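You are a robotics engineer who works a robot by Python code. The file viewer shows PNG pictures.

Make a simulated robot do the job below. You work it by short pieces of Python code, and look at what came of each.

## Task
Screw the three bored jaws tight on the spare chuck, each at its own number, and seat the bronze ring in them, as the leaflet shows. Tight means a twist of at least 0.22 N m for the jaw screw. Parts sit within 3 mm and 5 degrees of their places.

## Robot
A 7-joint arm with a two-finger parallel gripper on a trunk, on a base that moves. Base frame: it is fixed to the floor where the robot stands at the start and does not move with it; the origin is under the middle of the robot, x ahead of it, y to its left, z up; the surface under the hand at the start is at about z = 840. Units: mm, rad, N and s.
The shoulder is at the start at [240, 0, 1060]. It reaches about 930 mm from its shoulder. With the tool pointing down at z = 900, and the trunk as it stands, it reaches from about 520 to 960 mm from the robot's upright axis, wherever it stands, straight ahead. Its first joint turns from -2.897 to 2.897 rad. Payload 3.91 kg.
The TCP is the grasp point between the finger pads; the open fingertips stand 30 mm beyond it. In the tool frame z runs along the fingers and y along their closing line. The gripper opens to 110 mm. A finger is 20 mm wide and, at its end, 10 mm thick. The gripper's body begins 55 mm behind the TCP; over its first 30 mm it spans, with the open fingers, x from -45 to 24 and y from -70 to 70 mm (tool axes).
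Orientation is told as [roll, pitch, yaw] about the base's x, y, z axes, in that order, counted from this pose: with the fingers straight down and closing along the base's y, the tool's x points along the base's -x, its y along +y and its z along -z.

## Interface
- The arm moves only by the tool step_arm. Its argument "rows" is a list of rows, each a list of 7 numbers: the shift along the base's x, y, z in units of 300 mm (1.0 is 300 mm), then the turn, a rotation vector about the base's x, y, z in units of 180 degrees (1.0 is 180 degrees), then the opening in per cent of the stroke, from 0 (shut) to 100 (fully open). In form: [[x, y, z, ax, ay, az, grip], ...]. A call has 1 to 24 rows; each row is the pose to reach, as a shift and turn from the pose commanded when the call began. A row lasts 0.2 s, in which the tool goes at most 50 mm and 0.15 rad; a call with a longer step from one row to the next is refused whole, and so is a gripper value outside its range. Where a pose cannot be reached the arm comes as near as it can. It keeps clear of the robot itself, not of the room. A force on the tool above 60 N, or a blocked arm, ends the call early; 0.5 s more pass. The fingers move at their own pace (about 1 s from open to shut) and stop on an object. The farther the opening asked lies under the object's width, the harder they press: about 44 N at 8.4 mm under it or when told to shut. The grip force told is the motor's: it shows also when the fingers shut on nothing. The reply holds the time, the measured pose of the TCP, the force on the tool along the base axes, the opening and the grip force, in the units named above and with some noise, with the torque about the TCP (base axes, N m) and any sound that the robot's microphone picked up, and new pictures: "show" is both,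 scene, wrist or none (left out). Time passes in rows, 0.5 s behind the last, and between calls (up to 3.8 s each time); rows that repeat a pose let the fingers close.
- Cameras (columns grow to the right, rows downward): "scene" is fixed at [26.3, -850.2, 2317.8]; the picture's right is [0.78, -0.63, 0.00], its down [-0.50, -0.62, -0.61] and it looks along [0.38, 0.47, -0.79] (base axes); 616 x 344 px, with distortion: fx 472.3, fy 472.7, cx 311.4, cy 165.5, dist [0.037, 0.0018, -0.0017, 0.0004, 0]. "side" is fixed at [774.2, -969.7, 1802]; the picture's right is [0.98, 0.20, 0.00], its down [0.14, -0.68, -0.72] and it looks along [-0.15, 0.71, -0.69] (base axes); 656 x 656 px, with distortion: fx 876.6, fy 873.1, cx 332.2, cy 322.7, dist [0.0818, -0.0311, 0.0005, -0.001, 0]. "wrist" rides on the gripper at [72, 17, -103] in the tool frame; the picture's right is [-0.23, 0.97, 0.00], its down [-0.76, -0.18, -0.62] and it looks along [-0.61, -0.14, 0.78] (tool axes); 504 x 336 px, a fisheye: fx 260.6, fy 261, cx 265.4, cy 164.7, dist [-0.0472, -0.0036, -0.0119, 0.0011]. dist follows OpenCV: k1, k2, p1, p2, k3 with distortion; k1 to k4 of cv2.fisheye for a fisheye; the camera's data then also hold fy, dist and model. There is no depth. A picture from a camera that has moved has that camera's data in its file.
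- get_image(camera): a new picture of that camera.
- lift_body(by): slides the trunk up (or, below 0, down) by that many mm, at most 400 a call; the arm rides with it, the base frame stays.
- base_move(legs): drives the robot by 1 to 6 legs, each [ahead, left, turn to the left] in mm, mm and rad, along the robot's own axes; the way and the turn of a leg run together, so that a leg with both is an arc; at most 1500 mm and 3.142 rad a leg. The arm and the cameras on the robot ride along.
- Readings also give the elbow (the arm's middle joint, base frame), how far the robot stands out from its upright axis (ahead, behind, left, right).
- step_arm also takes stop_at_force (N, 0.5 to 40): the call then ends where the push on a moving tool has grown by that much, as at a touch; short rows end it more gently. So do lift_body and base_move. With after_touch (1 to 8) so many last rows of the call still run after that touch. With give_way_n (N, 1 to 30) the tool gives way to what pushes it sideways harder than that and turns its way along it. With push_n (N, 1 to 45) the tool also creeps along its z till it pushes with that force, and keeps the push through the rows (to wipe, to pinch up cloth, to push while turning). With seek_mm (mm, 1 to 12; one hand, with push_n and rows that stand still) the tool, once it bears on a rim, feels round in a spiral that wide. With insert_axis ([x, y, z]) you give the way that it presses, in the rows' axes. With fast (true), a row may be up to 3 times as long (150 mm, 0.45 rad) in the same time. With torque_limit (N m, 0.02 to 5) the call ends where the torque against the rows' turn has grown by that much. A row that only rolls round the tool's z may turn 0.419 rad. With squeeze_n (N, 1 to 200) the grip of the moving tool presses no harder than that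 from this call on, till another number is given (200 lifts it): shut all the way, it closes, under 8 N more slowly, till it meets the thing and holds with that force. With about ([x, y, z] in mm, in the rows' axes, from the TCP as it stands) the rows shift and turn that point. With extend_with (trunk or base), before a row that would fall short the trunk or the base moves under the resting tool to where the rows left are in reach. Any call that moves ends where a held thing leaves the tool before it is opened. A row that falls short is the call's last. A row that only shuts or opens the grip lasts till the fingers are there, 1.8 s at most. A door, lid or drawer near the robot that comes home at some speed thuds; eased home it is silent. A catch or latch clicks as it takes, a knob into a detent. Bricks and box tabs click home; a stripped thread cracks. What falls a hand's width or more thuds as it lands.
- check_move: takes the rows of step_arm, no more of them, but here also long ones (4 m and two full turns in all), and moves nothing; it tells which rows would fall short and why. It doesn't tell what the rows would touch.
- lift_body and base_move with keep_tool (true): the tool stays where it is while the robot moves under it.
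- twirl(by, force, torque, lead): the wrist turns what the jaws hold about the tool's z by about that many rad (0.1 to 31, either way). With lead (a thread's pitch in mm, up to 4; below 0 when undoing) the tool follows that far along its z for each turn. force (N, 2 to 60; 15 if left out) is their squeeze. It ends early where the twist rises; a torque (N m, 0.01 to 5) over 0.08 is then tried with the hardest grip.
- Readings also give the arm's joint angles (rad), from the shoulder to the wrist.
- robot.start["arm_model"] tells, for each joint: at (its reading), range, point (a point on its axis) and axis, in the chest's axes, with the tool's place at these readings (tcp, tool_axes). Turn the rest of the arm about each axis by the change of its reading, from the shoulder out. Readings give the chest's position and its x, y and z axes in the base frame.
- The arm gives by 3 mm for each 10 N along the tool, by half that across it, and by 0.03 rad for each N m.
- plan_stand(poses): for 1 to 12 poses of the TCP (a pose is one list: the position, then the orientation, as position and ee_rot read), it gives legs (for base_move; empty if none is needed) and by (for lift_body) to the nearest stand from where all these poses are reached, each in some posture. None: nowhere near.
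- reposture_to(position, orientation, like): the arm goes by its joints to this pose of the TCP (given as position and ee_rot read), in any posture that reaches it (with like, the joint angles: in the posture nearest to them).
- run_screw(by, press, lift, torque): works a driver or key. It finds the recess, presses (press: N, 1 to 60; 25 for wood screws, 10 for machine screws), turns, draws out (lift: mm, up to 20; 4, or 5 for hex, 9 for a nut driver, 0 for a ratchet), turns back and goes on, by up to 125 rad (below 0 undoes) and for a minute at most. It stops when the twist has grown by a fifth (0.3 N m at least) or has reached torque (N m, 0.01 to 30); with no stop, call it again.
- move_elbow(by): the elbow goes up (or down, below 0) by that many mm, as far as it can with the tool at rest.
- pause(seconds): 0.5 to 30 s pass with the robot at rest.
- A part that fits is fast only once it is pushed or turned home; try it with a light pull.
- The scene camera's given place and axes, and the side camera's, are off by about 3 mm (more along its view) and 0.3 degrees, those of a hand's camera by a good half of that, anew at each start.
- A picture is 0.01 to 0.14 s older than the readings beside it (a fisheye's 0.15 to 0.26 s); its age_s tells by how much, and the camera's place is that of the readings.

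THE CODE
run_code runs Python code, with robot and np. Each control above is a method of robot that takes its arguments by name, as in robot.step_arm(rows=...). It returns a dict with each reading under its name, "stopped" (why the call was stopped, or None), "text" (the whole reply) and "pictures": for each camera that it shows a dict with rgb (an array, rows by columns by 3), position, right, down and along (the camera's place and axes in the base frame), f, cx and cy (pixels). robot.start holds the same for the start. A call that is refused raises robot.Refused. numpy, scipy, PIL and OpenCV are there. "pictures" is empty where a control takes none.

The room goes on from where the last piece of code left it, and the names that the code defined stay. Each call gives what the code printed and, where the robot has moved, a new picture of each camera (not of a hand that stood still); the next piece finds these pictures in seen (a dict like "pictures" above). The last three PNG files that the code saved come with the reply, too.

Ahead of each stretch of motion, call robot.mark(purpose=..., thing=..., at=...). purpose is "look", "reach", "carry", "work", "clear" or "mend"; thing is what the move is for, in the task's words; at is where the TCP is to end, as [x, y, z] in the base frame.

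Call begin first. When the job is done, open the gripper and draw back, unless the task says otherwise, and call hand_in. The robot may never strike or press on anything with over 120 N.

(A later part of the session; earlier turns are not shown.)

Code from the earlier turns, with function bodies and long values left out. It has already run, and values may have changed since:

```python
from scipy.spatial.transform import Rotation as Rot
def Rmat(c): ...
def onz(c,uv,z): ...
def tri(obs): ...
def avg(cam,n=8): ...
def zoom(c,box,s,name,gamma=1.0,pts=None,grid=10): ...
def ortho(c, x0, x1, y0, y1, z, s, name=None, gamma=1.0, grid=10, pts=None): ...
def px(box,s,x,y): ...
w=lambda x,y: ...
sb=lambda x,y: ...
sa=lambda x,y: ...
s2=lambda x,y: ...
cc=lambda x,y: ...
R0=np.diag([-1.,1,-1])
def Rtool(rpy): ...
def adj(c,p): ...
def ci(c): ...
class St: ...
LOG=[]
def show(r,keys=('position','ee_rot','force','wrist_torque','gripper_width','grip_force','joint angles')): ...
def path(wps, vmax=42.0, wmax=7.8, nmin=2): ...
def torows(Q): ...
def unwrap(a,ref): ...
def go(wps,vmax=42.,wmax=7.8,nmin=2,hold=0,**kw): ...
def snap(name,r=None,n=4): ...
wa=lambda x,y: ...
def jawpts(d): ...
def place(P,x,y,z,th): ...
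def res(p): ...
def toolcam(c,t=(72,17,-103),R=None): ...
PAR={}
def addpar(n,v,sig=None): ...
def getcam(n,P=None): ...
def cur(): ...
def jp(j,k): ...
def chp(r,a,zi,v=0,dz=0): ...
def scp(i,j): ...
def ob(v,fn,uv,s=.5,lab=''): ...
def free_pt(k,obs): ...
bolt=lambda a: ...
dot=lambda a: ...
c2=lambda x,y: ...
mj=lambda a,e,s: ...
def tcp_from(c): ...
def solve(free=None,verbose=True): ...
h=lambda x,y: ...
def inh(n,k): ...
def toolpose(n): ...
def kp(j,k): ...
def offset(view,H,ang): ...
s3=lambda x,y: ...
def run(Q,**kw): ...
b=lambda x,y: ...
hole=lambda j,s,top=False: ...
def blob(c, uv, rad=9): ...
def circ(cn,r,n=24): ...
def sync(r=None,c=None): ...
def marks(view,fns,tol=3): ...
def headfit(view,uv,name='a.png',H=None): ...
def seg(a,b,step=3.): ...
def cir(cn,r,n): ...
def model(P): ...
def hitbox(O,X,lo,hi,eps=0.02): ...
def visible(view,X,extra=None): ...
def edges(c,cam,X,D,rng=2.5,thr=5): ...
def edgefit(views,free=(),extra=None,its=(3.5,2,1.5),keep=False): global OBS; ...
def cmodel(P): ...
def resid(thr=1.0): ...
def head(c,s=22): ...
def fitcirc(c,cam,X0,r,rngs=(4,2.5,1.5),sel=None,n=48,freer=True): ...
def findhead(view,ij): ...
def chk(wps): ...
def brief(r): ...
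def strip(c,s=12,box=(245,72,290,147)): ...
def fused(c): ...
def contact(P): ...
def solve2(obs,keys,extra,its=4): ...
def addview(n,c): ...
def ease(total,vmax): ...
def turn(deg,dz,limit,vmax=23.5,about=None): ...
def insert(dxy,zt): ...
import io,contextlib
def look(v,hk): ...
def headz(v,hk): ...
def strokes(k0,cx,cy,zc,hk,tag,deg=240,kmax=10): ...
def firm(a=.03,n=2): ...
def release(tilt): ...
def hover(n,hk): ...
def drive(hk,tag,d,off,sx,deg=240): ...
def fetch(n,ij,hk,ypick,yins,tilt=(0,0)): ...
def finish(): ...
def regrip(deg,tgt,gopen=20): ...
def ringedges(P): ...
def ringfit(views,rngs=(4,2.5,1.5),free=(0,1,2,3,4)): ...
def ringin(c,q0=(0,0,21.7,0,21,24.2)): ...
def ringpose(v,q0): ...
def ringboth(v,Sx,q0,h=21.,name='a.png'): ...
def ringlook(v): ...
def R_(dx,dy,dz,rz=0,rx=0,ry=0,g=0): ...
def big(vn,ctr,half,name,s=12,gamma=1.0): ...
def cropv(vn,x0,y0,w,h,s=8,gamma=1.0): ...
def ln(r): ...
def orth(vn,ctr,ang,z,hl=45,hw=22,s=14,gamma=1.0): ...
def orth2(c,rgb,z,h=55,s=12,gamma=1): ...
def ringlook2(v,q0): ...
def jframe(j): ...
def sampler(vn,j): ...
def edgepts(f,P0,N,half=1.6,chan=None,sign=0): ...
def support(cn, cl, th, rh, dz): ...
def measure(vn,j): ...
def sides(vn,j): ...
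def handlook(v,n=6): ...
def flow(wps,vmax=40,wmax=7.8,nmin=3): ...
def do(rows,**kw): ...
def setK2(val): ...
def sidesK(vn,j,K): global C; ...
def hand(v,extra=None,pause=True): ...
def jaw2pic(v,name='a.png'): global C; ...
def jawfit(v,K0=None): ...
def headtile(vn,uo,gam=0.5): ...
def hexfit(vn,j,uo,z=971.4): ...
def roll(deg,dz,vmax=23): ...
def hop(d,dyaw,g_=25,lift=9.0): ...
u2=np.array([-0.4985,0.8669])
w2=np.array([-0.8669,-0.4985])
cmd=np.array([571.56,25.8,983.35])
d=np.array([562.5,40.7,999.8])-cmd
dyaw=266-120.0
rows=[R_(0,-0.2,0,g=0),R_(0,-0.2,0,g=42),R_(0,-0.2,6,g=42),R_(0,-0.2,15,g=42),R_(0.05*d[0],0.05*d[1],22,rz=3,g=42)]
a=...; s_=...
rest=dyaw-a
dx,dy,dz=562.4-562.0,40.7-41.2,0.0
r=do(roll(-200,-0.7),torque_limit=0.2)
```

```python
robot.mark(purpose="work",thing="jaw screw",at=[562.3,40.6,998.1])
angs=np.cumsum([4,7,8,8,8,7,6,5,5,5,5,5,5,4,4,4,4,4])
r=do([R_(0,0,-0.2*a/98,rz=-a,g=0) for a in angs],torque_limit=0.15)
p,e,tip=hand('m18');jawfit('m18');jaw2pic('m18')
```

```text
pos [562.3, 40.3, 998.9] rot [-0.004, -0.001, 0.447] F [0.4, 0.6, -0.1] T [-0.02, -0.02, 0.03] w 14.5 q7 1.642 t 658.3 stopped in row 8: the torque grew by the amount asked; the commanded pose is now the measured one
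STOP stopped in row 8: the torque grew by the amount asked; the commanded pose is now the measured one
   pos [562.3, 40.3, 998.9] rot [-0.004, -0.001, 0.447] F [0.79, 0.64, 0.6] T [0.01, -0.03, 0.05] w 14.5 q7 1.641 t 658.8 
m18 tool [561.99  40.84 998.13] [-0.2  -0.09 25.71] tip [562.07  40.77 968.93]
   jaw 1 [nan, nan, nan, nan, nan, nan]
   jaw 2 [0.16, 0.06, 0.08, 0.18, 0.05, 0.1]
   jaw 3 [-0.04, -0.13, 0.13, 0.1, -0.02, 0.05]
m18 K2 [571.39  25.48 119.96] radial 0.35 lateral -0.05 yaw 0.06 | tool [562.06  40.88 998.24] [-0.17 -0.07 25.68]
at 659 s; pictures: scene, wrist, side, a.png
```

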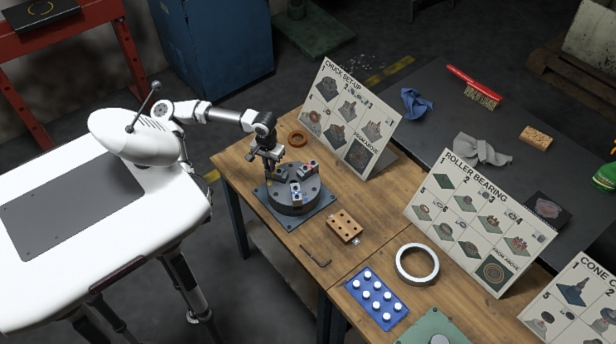

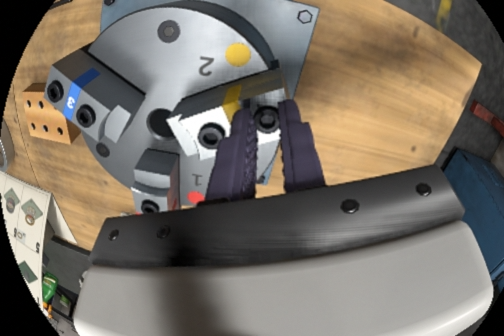

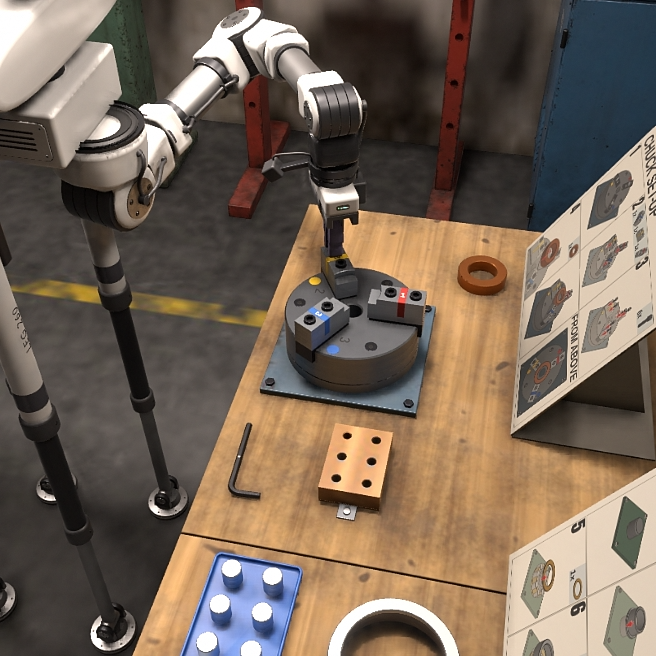

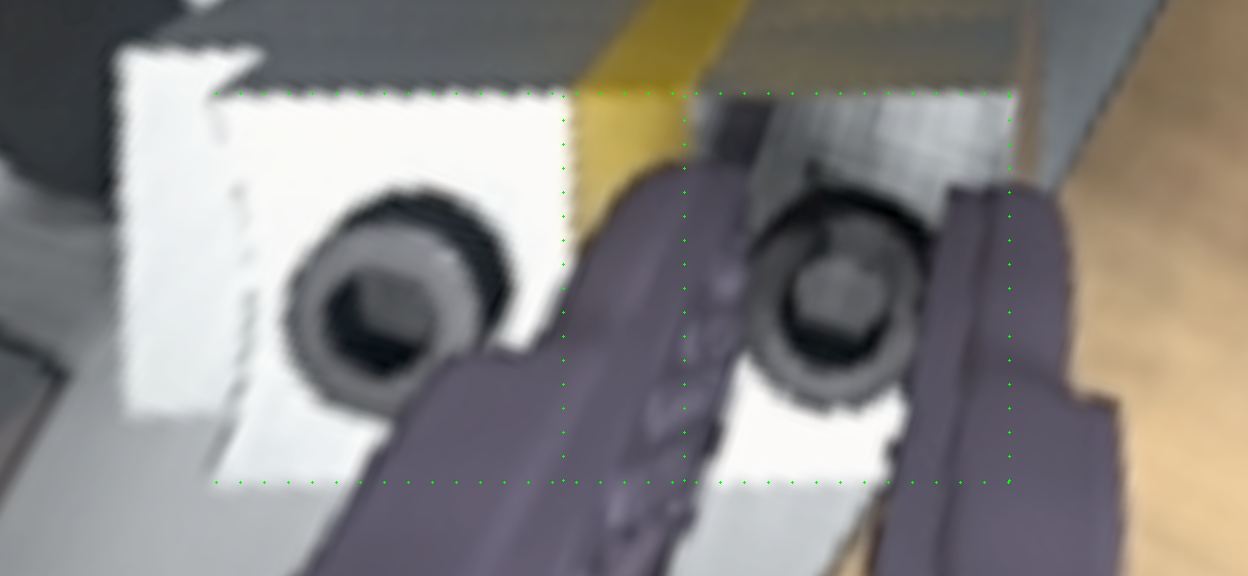

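```python
robot.mark(purpose="work",thing="jaw screw",at=[562.2,40.7,998.1])
tot=0
for k in range(4):
    a_=[3,7,11,14] if k<2 else [3,6,9,11]
    r=do([R_(0,0,0,rz=-a,g=0) for a in a_]+[R_(0,0,0,rz=-a_[-1],g=0)]);tot+=a_[-1]
    if r['wrist_torque'][2]>=0.36:break
print('turned',tot)
p,e,tip=hand('m19');jawfit('m19');jaw2pic('m19')
```

```text
pos [562.2, 40.4, 998.9] rot [-0.006, -0.003, 0.203] F [0.7, -0.9, 3.2] T [0.06, 0.01, 0.11] w 15.2 q7 1.892 t 660.6 
   pos [561.6, 40.2, 998.7] rot [-0.002, 0.001, -0.043] F [-0.8, 0.2, 1.2] T [0.03, -0.01, 0.03] w 14.8 q7 2.136 t 661.7 
   pos [561.5, 40.3, 998.6] rot [0.001, 0.002, -0.237] F [-3.1, 1.3, 3.5] T [0.12, 0.03, -0.16] w 14.1 q7 2.316 t 662.8 
   pos [561.5, 40.6, 998.6] rot [-0.003, 0.002, -0.418] F [-1.6, 0.9, 4.7] T [0.05, 0.0, 0.31] w 13.1 q7 2.513 t 663.9 
turned 50
   pos [561.5, 40.6, 998.5] rot [-0.002, 0.002, -0.422] F [-1.93, 1.13, 2.93] T [-0.02, 0.08, 0.25] w 13.1 q7 2.515 t 664.4 
m19 tool [561.39  41.26 997.77] [ -0.03   0.08 -24.06] tip [561.34  41.27 968.57]
   jaw 1 [nan, nan, nan, nan, nan, nan]
   jaw 2 [nan, nan, nan, -0.08, -0.14, 0.1]
   jaw 3 [nan, nan, nan, -0.0, -0.12, 0.21]
m19 K2 [571.49  25.63 119.82] radial 0.44 lateral -0.20 yaw -0.08 | tool [561.46  41.35 997.78] [ -0.06   0.09 -24.09]
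at 664 s; pictures: scene, wrist, side, a.png
```

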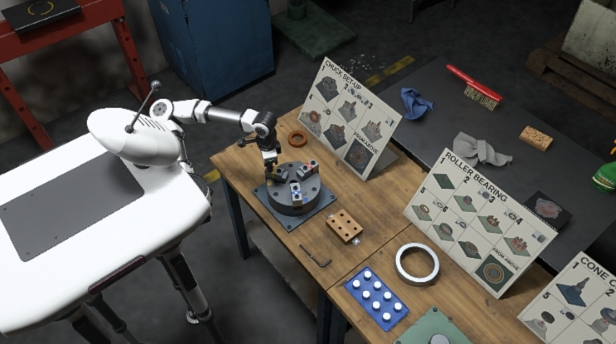

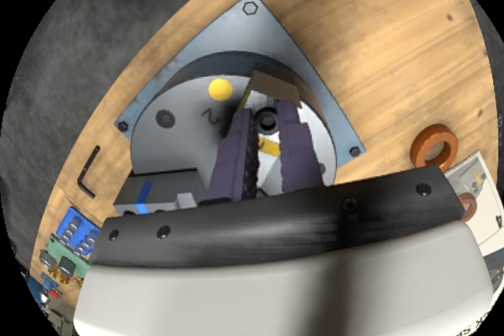

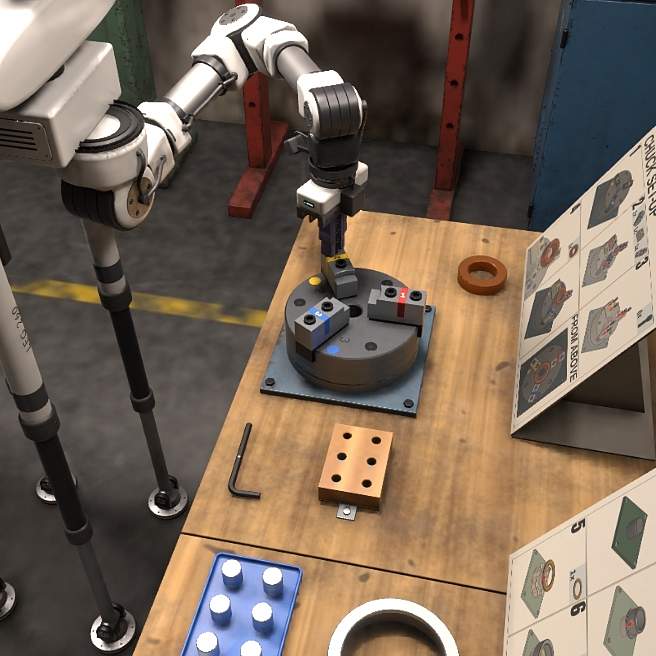

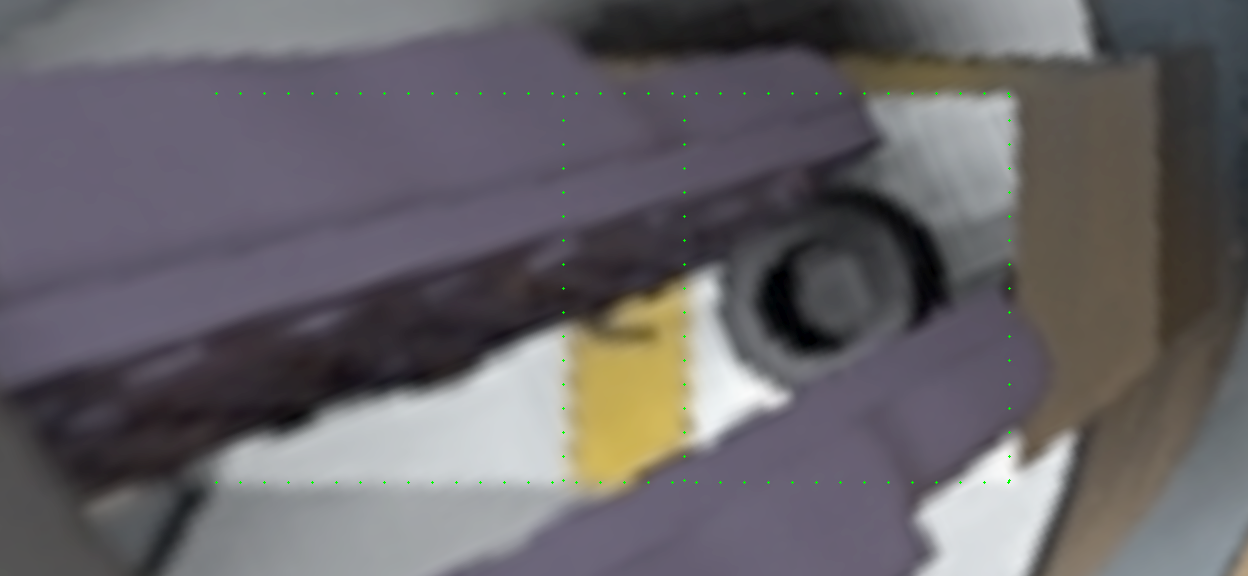

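```python
robot.mark(purpose="work",thing="jaw screw",at=[561.6,41.1,998.0])
r=do([R_(0.1,-0.1,0.4,rz=-1.3,g=0),R_(0.2,-0.15,0.8,rz=-2.6,g=0),R_(0.2,-0.15,0.8,rz=-4,g=0),R_(0.2,-0.15,0.8,rz=-4,g=0)])
T_=[r['wrist_torque'][2]]
r=robot.pause(seconds=0.5);LOG.append(r);brief(r)
```

```text
pos [561.7, 40.5, 998.6] rot [-0.002, 0.001, -0.488] F [-1.1, 1.1, 1.0] T [0.01, 0.01, 0.46] w 13.5 q7 2.578 t 665.5 
   pos [561.7, 40.5, 998.6] rot [-0.003, 0.001, -0.492] F [-0.6, 0.06, -0.08] T [0.04, -0.08, 0.29] w 13.5 q7 2.581 t 666.0
at 666 s; pictures: scene, wrist, side
```

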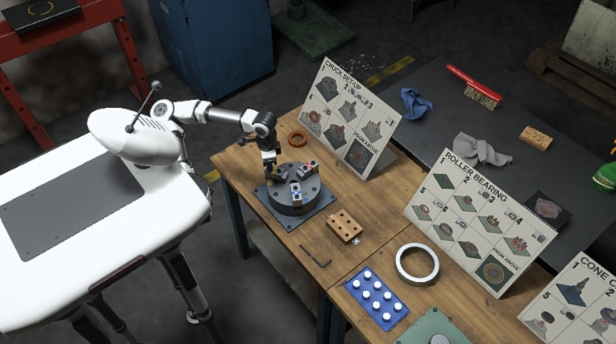

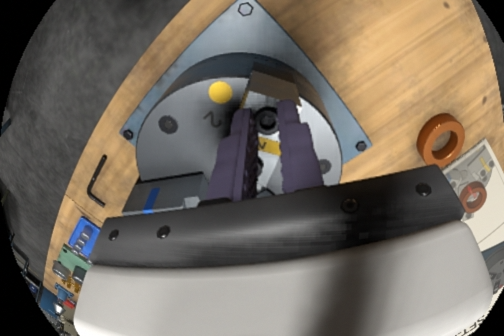

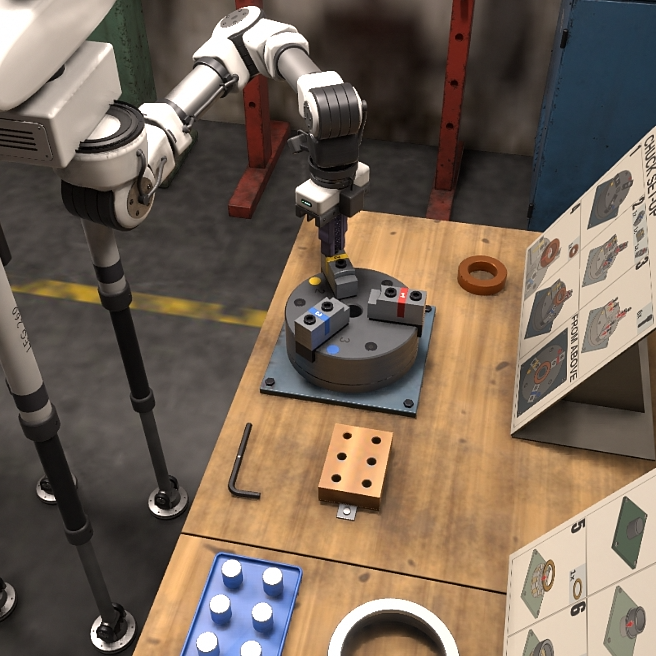

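```python
robot.mark(purpose="work",thing="jaw screw",at=[580.3,9.4,998.9])
d=np.array([580.3,9.4,999.4])-np.array([561.7,41.2,997.9])
rows=hop(d,224.65+28.6,lift=9.5);print(len(rows))
r=do(rows)
setK2([571.35,25.5,119.95])
p,e,tip=hand('m20');jawfit('m20');jaw2pic('m20')
```

```text
20
   pos [579.8, 8.8, 1000.3] rot [0.0, -0.001, -2.36] F [0.6, -0.4, -0.3] T [0.01, 0.02, 0.0] w 27.3 q7 -1.855 t 670.8 
   pos [579.6, 8.8, 1000.3] rot [0.0, -0.001, -2.362] F [0.31, -0.05, 0.22] T [0.03, 0.02, 0.02] w 27.3 q7 -1.854 t 671.3 
m20 tool [580.61   8.95 999.81] [  -0.04   -0.1  -135.33] tip [580.56   8.92 970.61]
   jaw 1 [-0.29, -0.14, 0.03, -0.21, 0.02, 0.04]
   jaw 2 [0.98, 0.12, 0.14, 0.32, 0.08, 0.05]
   jaw 3 [nan, nan, nan, nan, nan, nan]
m20 K2 [571.33  25.77 120.2 ] radial 0.64 lateral -0.14 yaw 0.30 | tool [580.61   9.13 999.9 ] [  -0.     -0.1  -135.36]
at 671 s; pictures: scene, wrist, side, a.png
```

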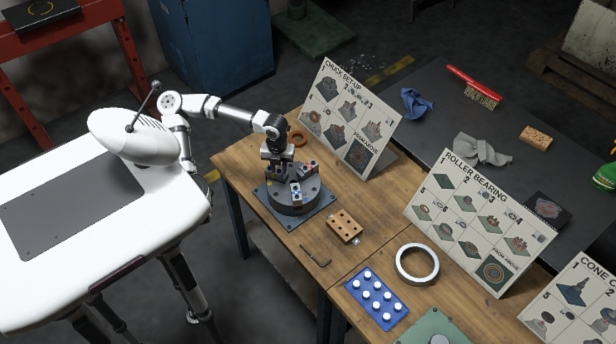

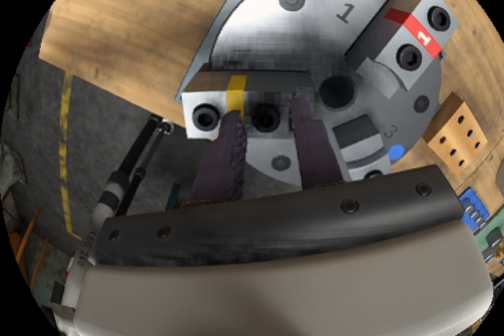

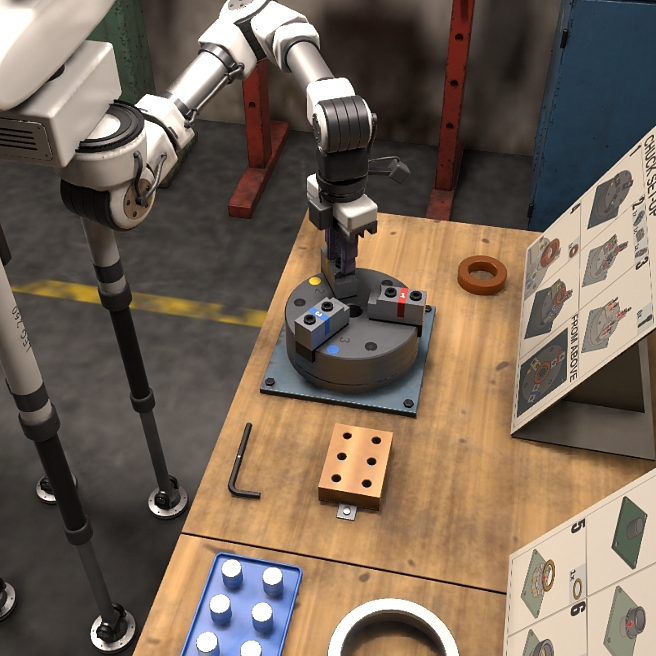

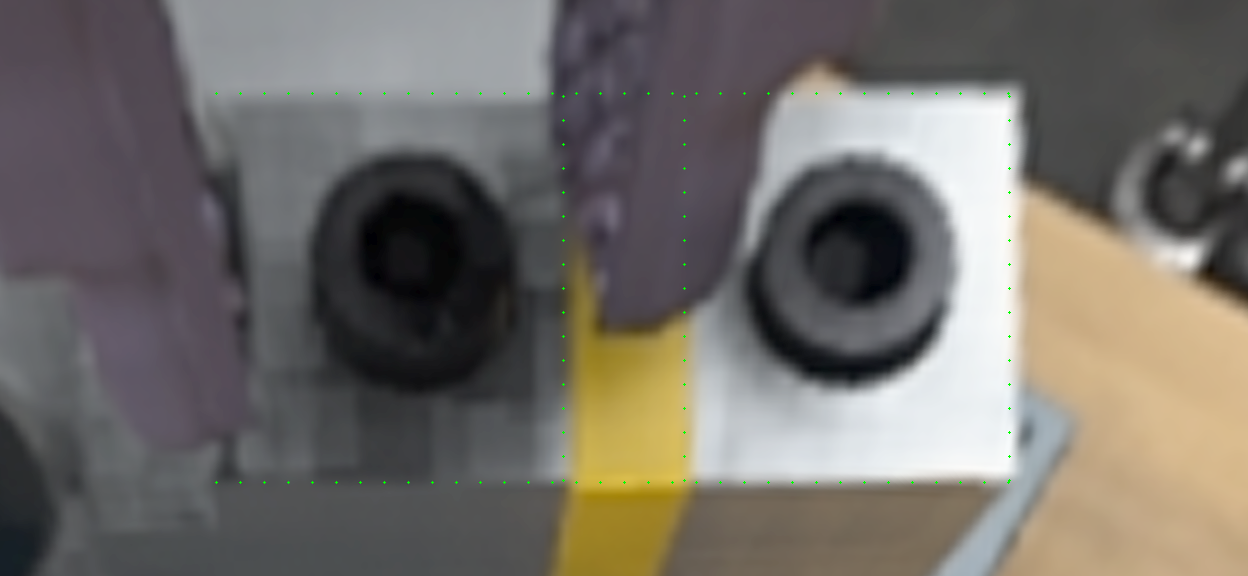

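```python
robot.mark(purpose="work",thing="jaw screw",at=[580.3,9.5,998.1])
dx,dy,dz=-0.25,0.5,-0.95
r=do([R_(dx,dy,dz,g=25),R_(dx,dy,dz,g=0),R_(dx,dy,dz,g=0)])
angs=np.cumsum([8,16,23,23,23,23,23,23,19,13,9,7,6,5,5,5,5,5,4,4,4,4]);print(angs[-1])
r=do([R_(0,0,-0.8*a/240,rz=-a,g=0) for a in angs],torque_limit=0.25)
```

```text
pos [580.5, 9.6, 998.9] rot [-0.001, -0.003, -2.364] F [-0.07, 0.77, 0.49] T [0.01, 0.01, 0.0] w 13.5 q7 -1.852 t 672.3 
257
   pos [579.8, 9.2, 998.2] rot [-0.001, 0.0, -0.106] F [1.0, -0.9, 0.3] T [0.01, -0.1, -0.09] w 13.5 q7 2.124 t 676.3 stopped in row 17: the torque grew by the amount asked; the commanded pose is now the measured one
STOP stopped in row 17: the torque grew by the amount asked; the commanded pose is now the measured one
at 676 s; pictures: scene, wrist, side
```

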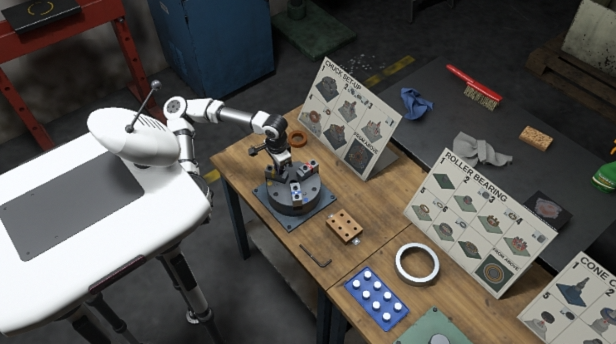

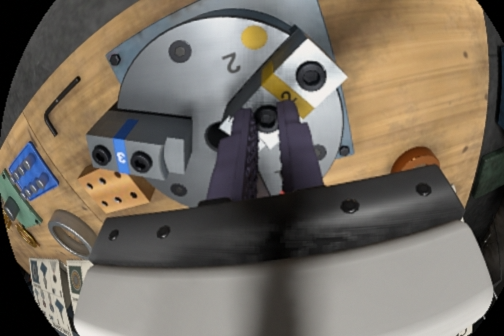

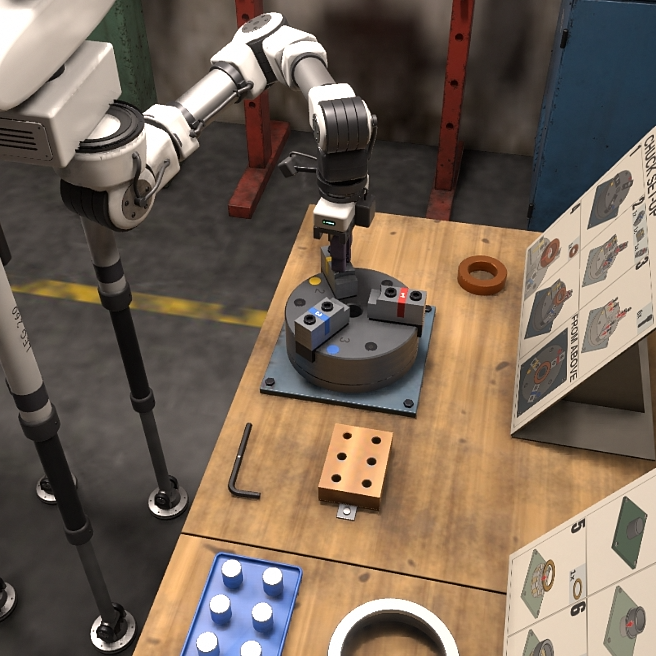

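```python
robot.mark(purpose="work",thing="jaw screw",at=[580.3,9.5,998.1])
r=do([R_(0,0,0,rz=-a,g=0) for a in (1.75,3.5,5.25,7)])
p,e,tip=hand('m21');jawfit('m21');jaw2pic('m21')
```

```text
pos [580.1, 9.1, 998.2] rot [-0.003, 0.0, -0.212] F [-1.0, 0.3, 0.5] T [-0.02, -0.01, 0.45] w 13.5 q7 2.222 t 677.3 
   pos [580.1, 9.1, 998.2] rot [-0.004, 0.0, -0.214] F [0.08, 0.06, 0.39] T [0.01, 0.03, 0.32] w 13.5 q7 2.225 t 677.8 
m21 tool [580.68   9.72 997.87] [ -0.16  -0.11 -12.18] tip [580.72   9.63 968.67]
   jaw 1 [nan, nan, nan, nan, nan, nan]
   jaw 2 [0.33, -0.09, 0.03, 0.25, -0.1, 0.09]
   jaw 3 [0.12, -0.2, 0.24, -0.02, -0.05, 0.16]
m21 K2 [571.38  25.75 120.16] radial 0.59 lateral -0.17 yaw 0.26 | tool [580.71   9.7  997.9 ] [ -0.15  -0.09 -12.19]
at 678 s; pictures: scene, wrist, side, a.png
```

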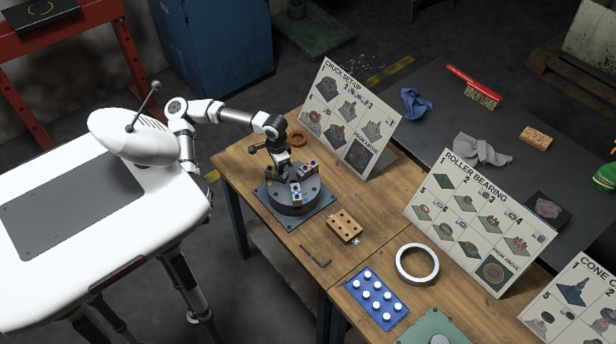

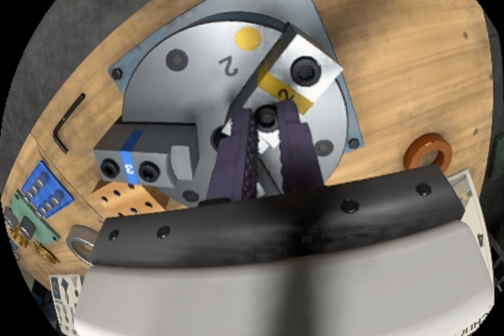

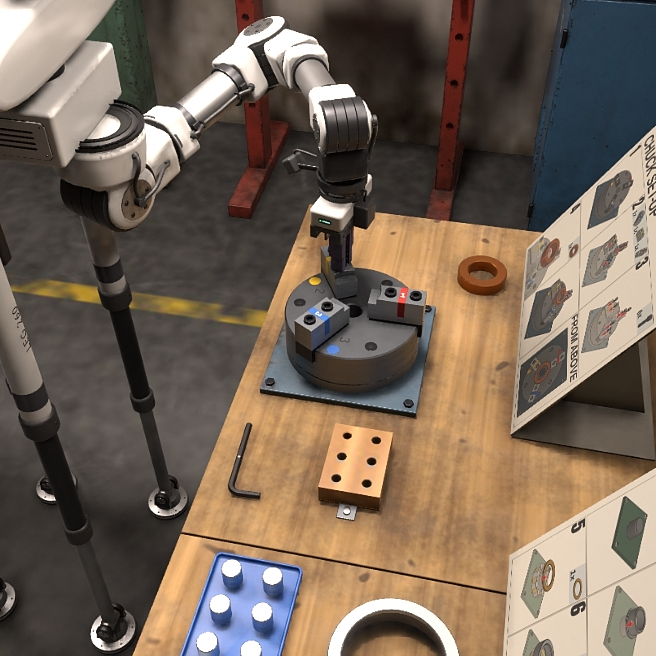

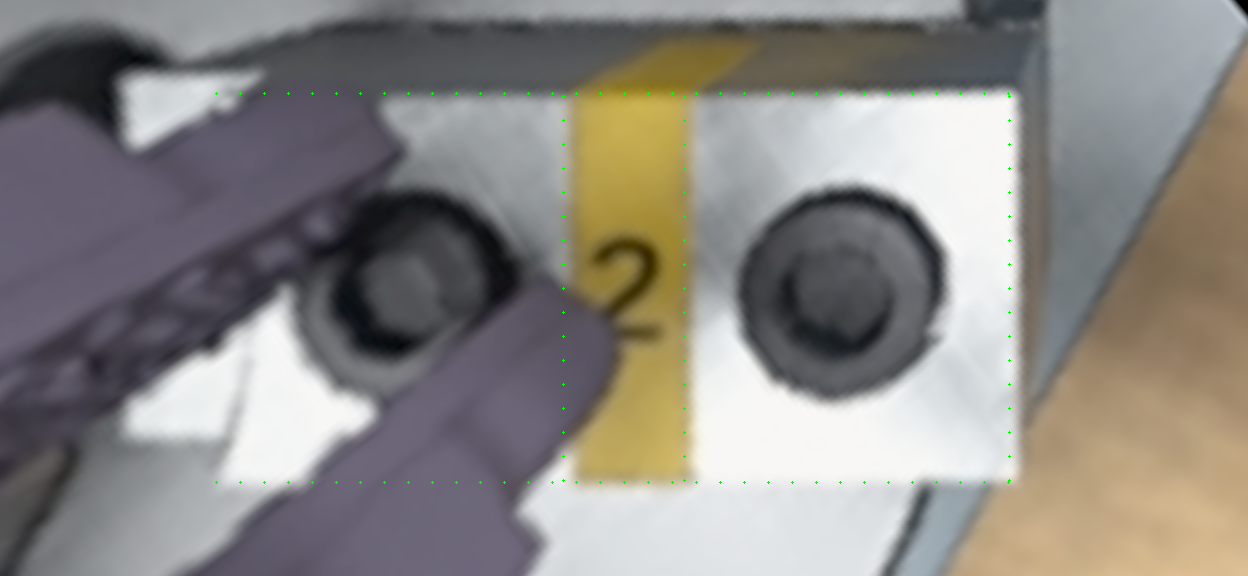

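```python
robot.mark(purpose="reach",thing="bronze ring",at=[787.8,168.9,905])
p0_=np.array([580.7,9.7,997.9]);dyaw=12.8
rows=[R_(0,0,0.4,g=25)]
wp=[(581,10,1008,0.03,25),(610,35,1022,0.25,25),(690,100,1010,0.7,88),(765,155,960,1,88),(786,168,922,1,88),(787.8,168.9,908,1,88)]
rows+=flow([np.r_[np.array(w[:3])-p0_,0,0,dyaw*w[3],w[4]] for w in wp]);print(len(rows))
r=do(rows)
r=robot.pause(seconds=0.5);LOG.append(r);brief(r)
with contextlib.redirect_stdout(io.StringIO()):
    c=snap('ar2',n=8);sync(c=c);addview('ar2',c)
p,Rt=toolpose('ar2');print(p,Rot.from_matrix(Rt@R0).as_euler('xyz',degrees=True))
sv=avg('side',8)
o_=ringboth('ar2',sv,np.array([787.8,168.9,837.9,0,0,39.9,24.0]))
zoom(c,(130,20,410,200),5,'b.png',0.8,grid=20)
```

```text
11
   pos [787.7, 169.3, 907.1] rot [-0.002, 0.002, -0.008] F [0.3, -1.3, 0.3] T [0.02, -0.02, 0.0] w 96.4 q7 2.698 t 681.1 
   pos [788.2, 169.3, 907.4] rot [-0.002, 0.0, -0.008] F [0.25, 0.16, 0.1] T [-0.01, -0.04, -0.01] w 96.4 q7 2.698 t 681.6 
[787.89915021 169.41054473 908.32785996] [-0.06590905 -0.06004751 -0.36783187]
ar2 ring bottom [788.36 169.03 839.31] rx,ry [ 0.52 -1.29] radii [40.06 24.09] err 0.17
at 682 s; pictures: scene, wrist, side, a.png, b.png
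```

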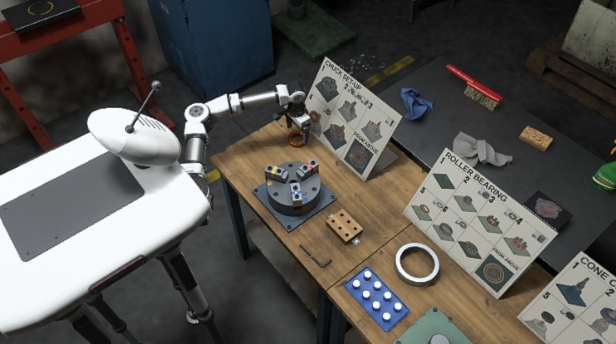

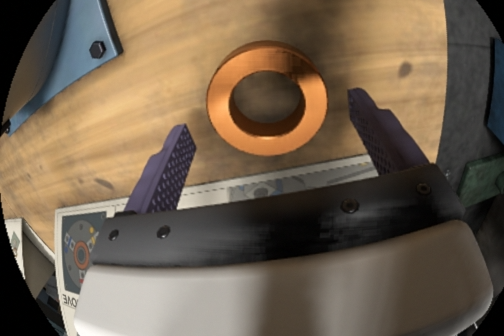

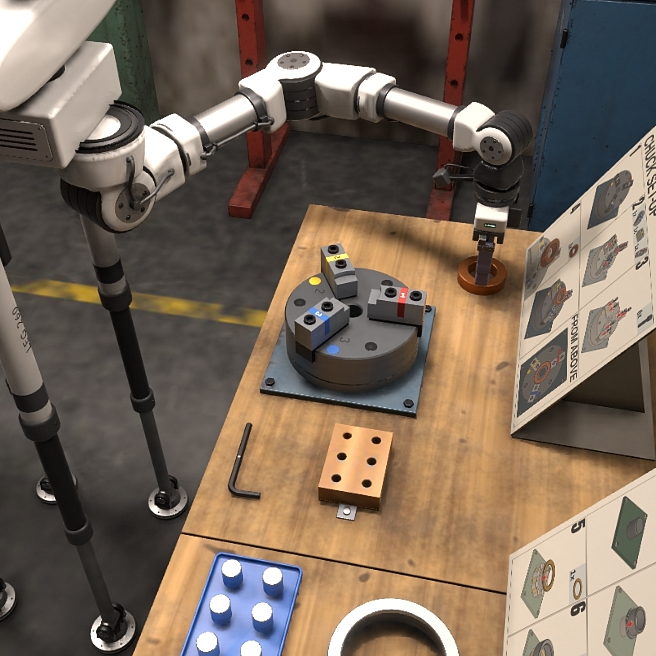

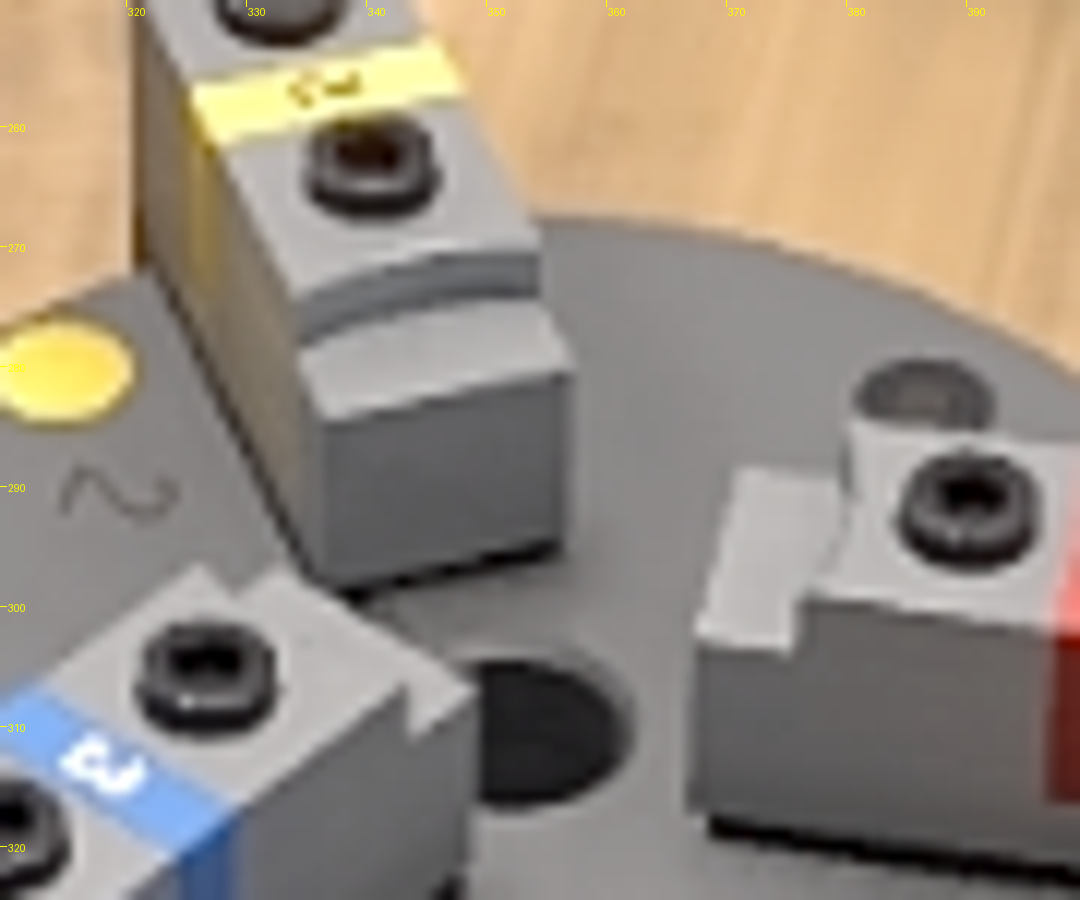

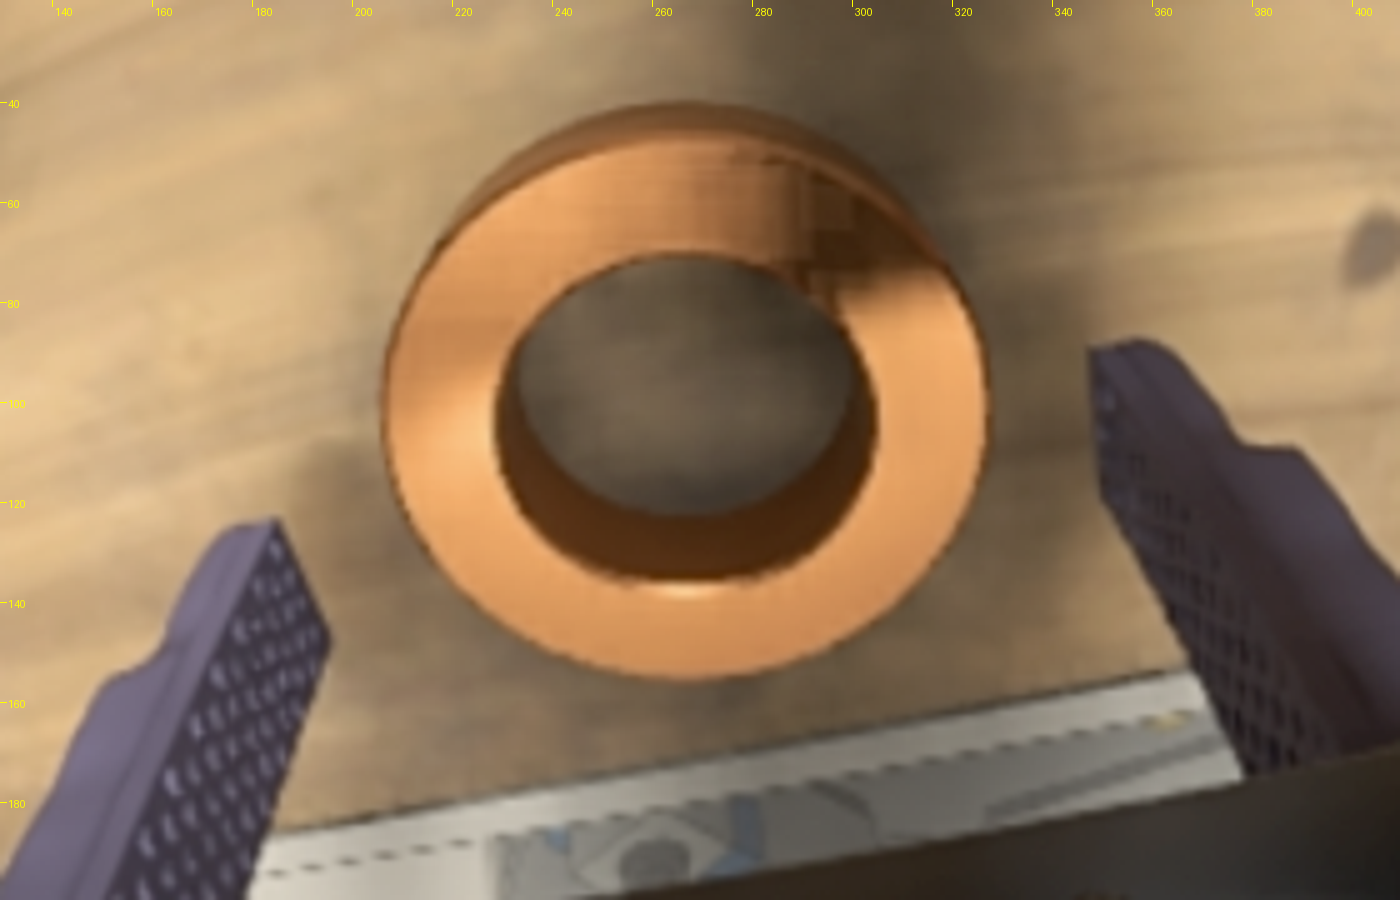

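```python
bak={k:PAR[k][0].copy() for k in ('K1','K2','K3')}
def jointfit(vs,K2init):
    for k in bak: PAR[k][0][:]=bak[k]
    setK2(K2init)
    with contextlib.redirect_stdout(io.StringIO()):
        for _ in range(2): edgefit(vs,free=('K1','K2','K3'))
    P=cur();out={k:np.array(P[k]).copy() for k in bak};print(vs,{k:v.round(2).tolist() for k,v in out.items()});return out
A_=jointfit(['m1','m2','m3','m4','m9','m10','m11','m12','m13'],[571.3,25.4,118.9])
B_=jointfit(['m18','m19','m20','m21'],[571.35,25.6,120.1])
def centre(Ks):
    th=np.radians(np.linspace(-23,23,9));cons=[]
    for j in (1,2,3):
        k=Ks['K%d'%j];a=np.radians(k[2]);A=k[:2]-73*np.array([np.cos(a),np.sin(a)])
        print('arc centre',j,A.round(2))
        for t in th: n=np.array([np.cos(a+t),np.sin(a+t)]);cons.append((n,A@n))
    from scipy.optimize import linprog
    s=linprog([0,0,-1],A_ub=[[n[0],n[1],1] for n,b in cons],b_ub=[b for n,b in cons],bounds=[(None,None)]*3)
    print('centre',s.x[:2].round(2),'extra play',s.x[2].round(2));return s.x
centre(A_);centre(B_)
Kn=dict(K1=A_['K1'],K3=A_['K3'],K2=B_['K2']);cx_=centre(Kn)
for k in Kn: PAR[k][0][:]=Kn[k]
```

```text
['m1', 'm2', 'm3', 'm4', 'm9', 'm10', 'm11', 'm12', 'm13'] {'K1': [680.87, -38.28, -0.05], 'K2': [571.41, 25.48, 118.91], 'K3': [571.27, -101.35, 239.98]}
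['m18', 'm19', 'm20', 'm21'] {'K1': [680.86, -38.4, -0.05], 'K2': [571.38, 25.68, 120.07], 'K3': [571.21, -101.34, 239.94]}
arc centre 1 [607.87 -38.21]
arc centre 2 [606.71 -38.42]
arc centre 3 [607.8  -38.15]
centre [607.94 -38.23] extra play -0.06
arc centre 1 [607.86 -38.33]
arc centre 2 [607.96 -37.49]
arc centre 3 [607.78 -38.16]
centre [607.66 -37.95] extra play 0.03
arc centre 1 [607.87 -38.21]
arc centre 2 [607.96 -37.49]
arc centre 3 [607.8  -38.15]
centre [607.7  -37.93] extra play 0.05
at 682 s; pictures: none, as the robot has not moved
```

```python
robot.mark(purpose="reach",thing="bronze ring",at=[788.2,169.0,879.3])
rows=[R_(0.3*f,-0.4*f,-28.0*f,rz=0.3*f,g=88) for f in (0.25,0.6,0.88,1)]+[R_(0.3,-0.4,-28,rz=0.3,g=88),R_(0.3,-0.4,-28,rz=0.3,g=0)]
r=do(rows)
robot.mark(purpose="carry",thing="bronze ring",at=[607.7,-37.95,1014])
p0_=np.array([788.2,169.0,880.0])
wp=[(788,169,900),(775,153,955),(722,93,1015),(650,10,1030),(613,-32,1026),(607.7,-37.95,1016.5)]
rows=[R_(0,0,0,g=0)]+flow([np.r_[np.array(w)-p0_,0,0,0,0] for w in wp]);print(len(rows))
r=do(rows)
def both(v,off=41):
    r=robot.pause(seconds=0.5);LOG.append(r);brief(r)
    with contextlib.redirect_stdout(io.StringIO()):
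        c=snap(v,n=10);sync(c=c);addview(v,c);edgefit([v],extra=([-44,-42,14],[44,42,48]))
    p,Rt=toolpose(v);e=Rot.from_matrix(Rt@R0).as_euler('xyz',degrees=True);print(v,'tool',p.round(2),e.round(2))
    sv=avg('side',10)
    with contextlib.redirect_stdout(io.StringIO()):
        q=ringboth(v,sv,np.array([p[0],p[1],p[2]-off,0,0,39.9,24.0]))
    q=ringboth(v,sv,q)
    zoom(c,(130,20,410,200),5,'b.png',0.8,grid=20)
    return q,p
q,p=both('n1')
```

```text
pos [789.3, 167.5, 880.5] rot [0.0, -0.001, 0.002] F [0.07, 0.13, 0.03] T [0.21, 0.08, -0.06] w 79.4 q7 2.684 t 683.8 
12
   pos [607.7, -39.5, 1016.3] rot [0.002, 0.0, 0.002] F [-0.9, 0.4, -5.9] T [0.03, 0.02, -0.04] w 79.4 q7 1.965 t 686.7 
   pos [609.4, -39.2, 1017.1] rot [0.002, 0.0, 0.002] F [-0.41, 0.09, -6.11] T [0.05, 0.02, -0.02] w 79.4 q7 1.967 t 687.2 
n1 tool [ 608.52  -38.9  1016.67] [0.02 0.05 0.1 ]
n1 ring bottom [608.31 -38.89 976.18] rx,ry [ 0.12 -0.47] radii [39.94 24.03] err 0.21
at 687 s; pictures: scene, wrist, side, a.png, b.png
```

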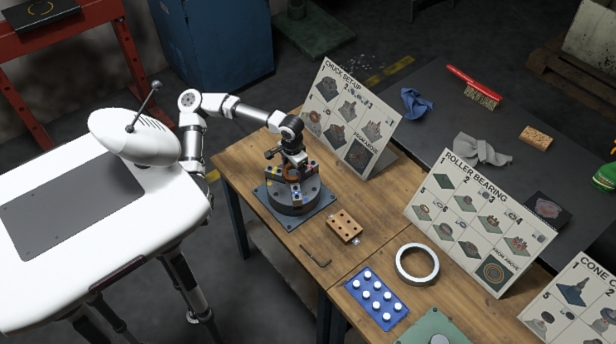

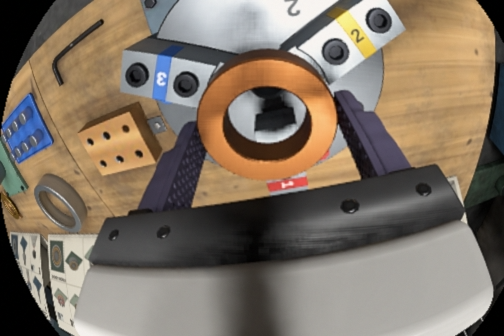

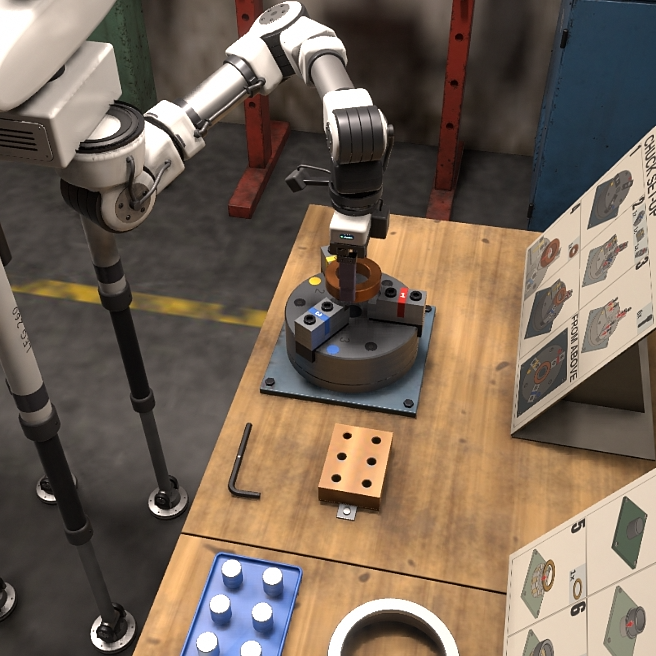

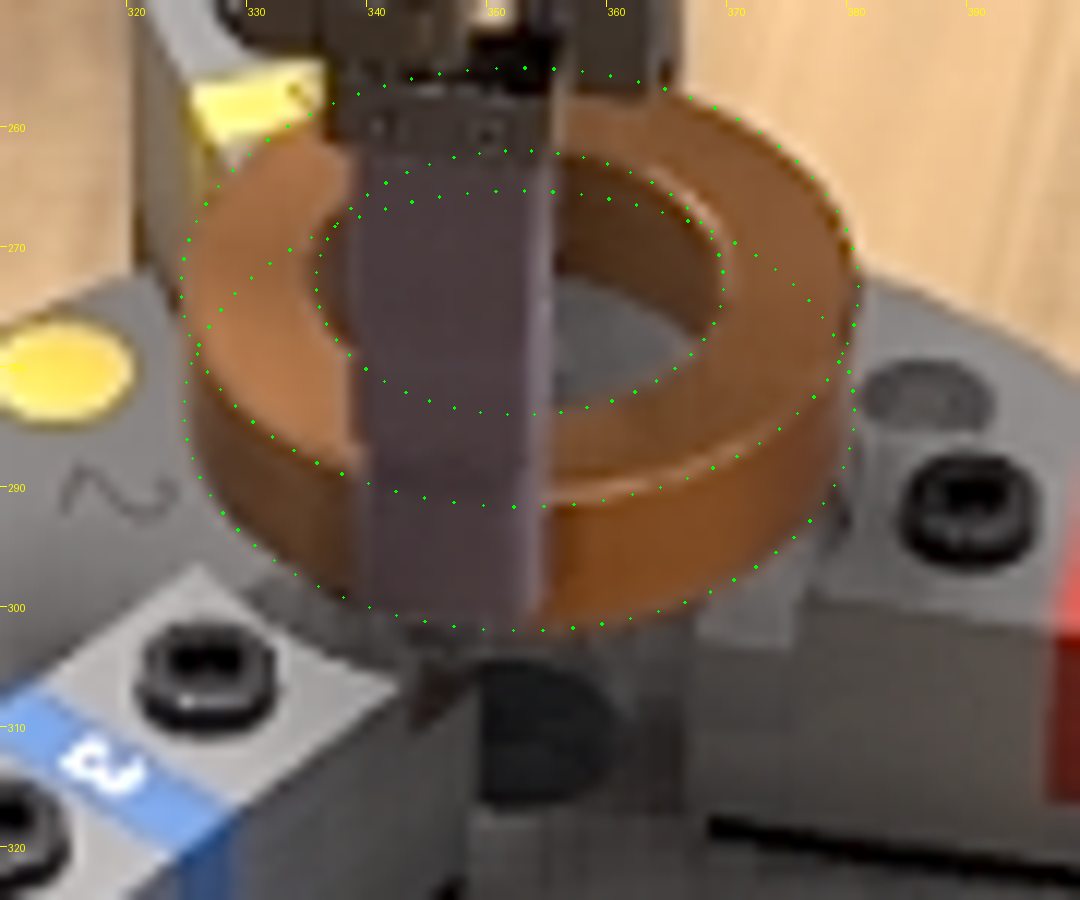

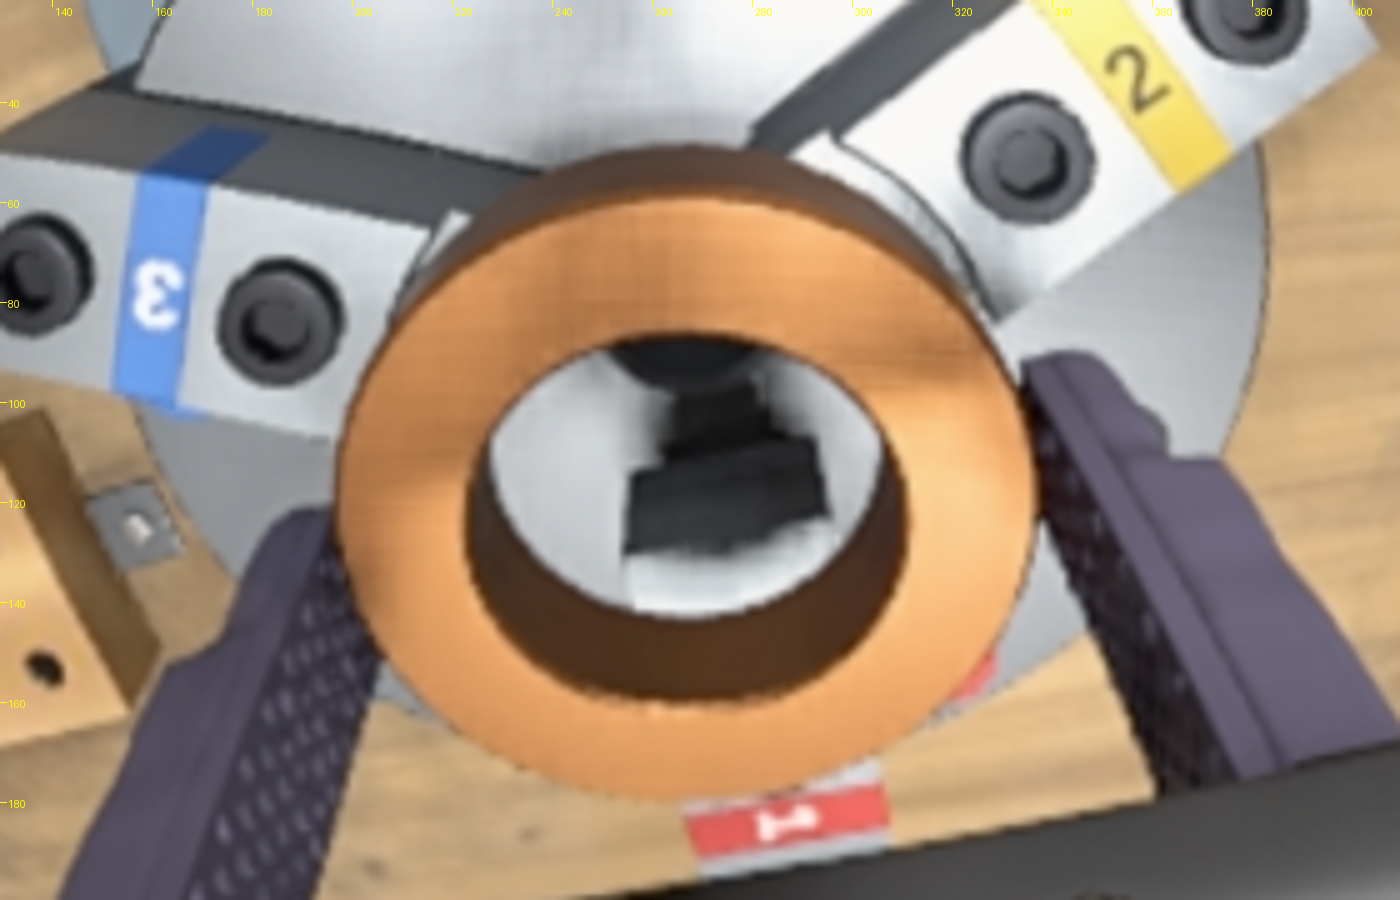

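```python
robot.mark(purpose="carry",thing="bronze ring",at=[607.9,-37.95,1007.5])
dx,dy=607.7-q[0],-37.95-q[1]
rows=[R_(dx*f,dy*f,z,ry=0.3*f,g=0) for f,z in ((0.6,-2),(1,-5),(1,-7.5),(1,-8.7),(1,-9.0))]
r=do(rows,about=[-0.2,0,-40.5])
q,p=both('n2',40.5)
```

```text
pos [609.2, -38.0, 1007.3] rot [-0.004, 0.006, 0.002] F [0.3, -0.4, -6.2] T [-0.01, 0.05, 0.02] w 79.4 q7 1.969 t 688.2 
   pos [609.2, -38.2, 1007.5] rot [-0.004, 0.006, 0.001] F [0.15, 0.1, -5.74] T [-0.01, 0.03, -0.04] w 79.4 q7 1.969 t 688.7 
n2 tool [ 607.77  -37.25 1007.39] [-0.32  0.46  0.1 ]
n2 ring bottom [607.15 -37.45 966.95] rx,ry [-0.7   0.38] radii [40.04 24.13] err 0.22
at 689 s; pictures: scene, wrist, side, a.png, b.png
```

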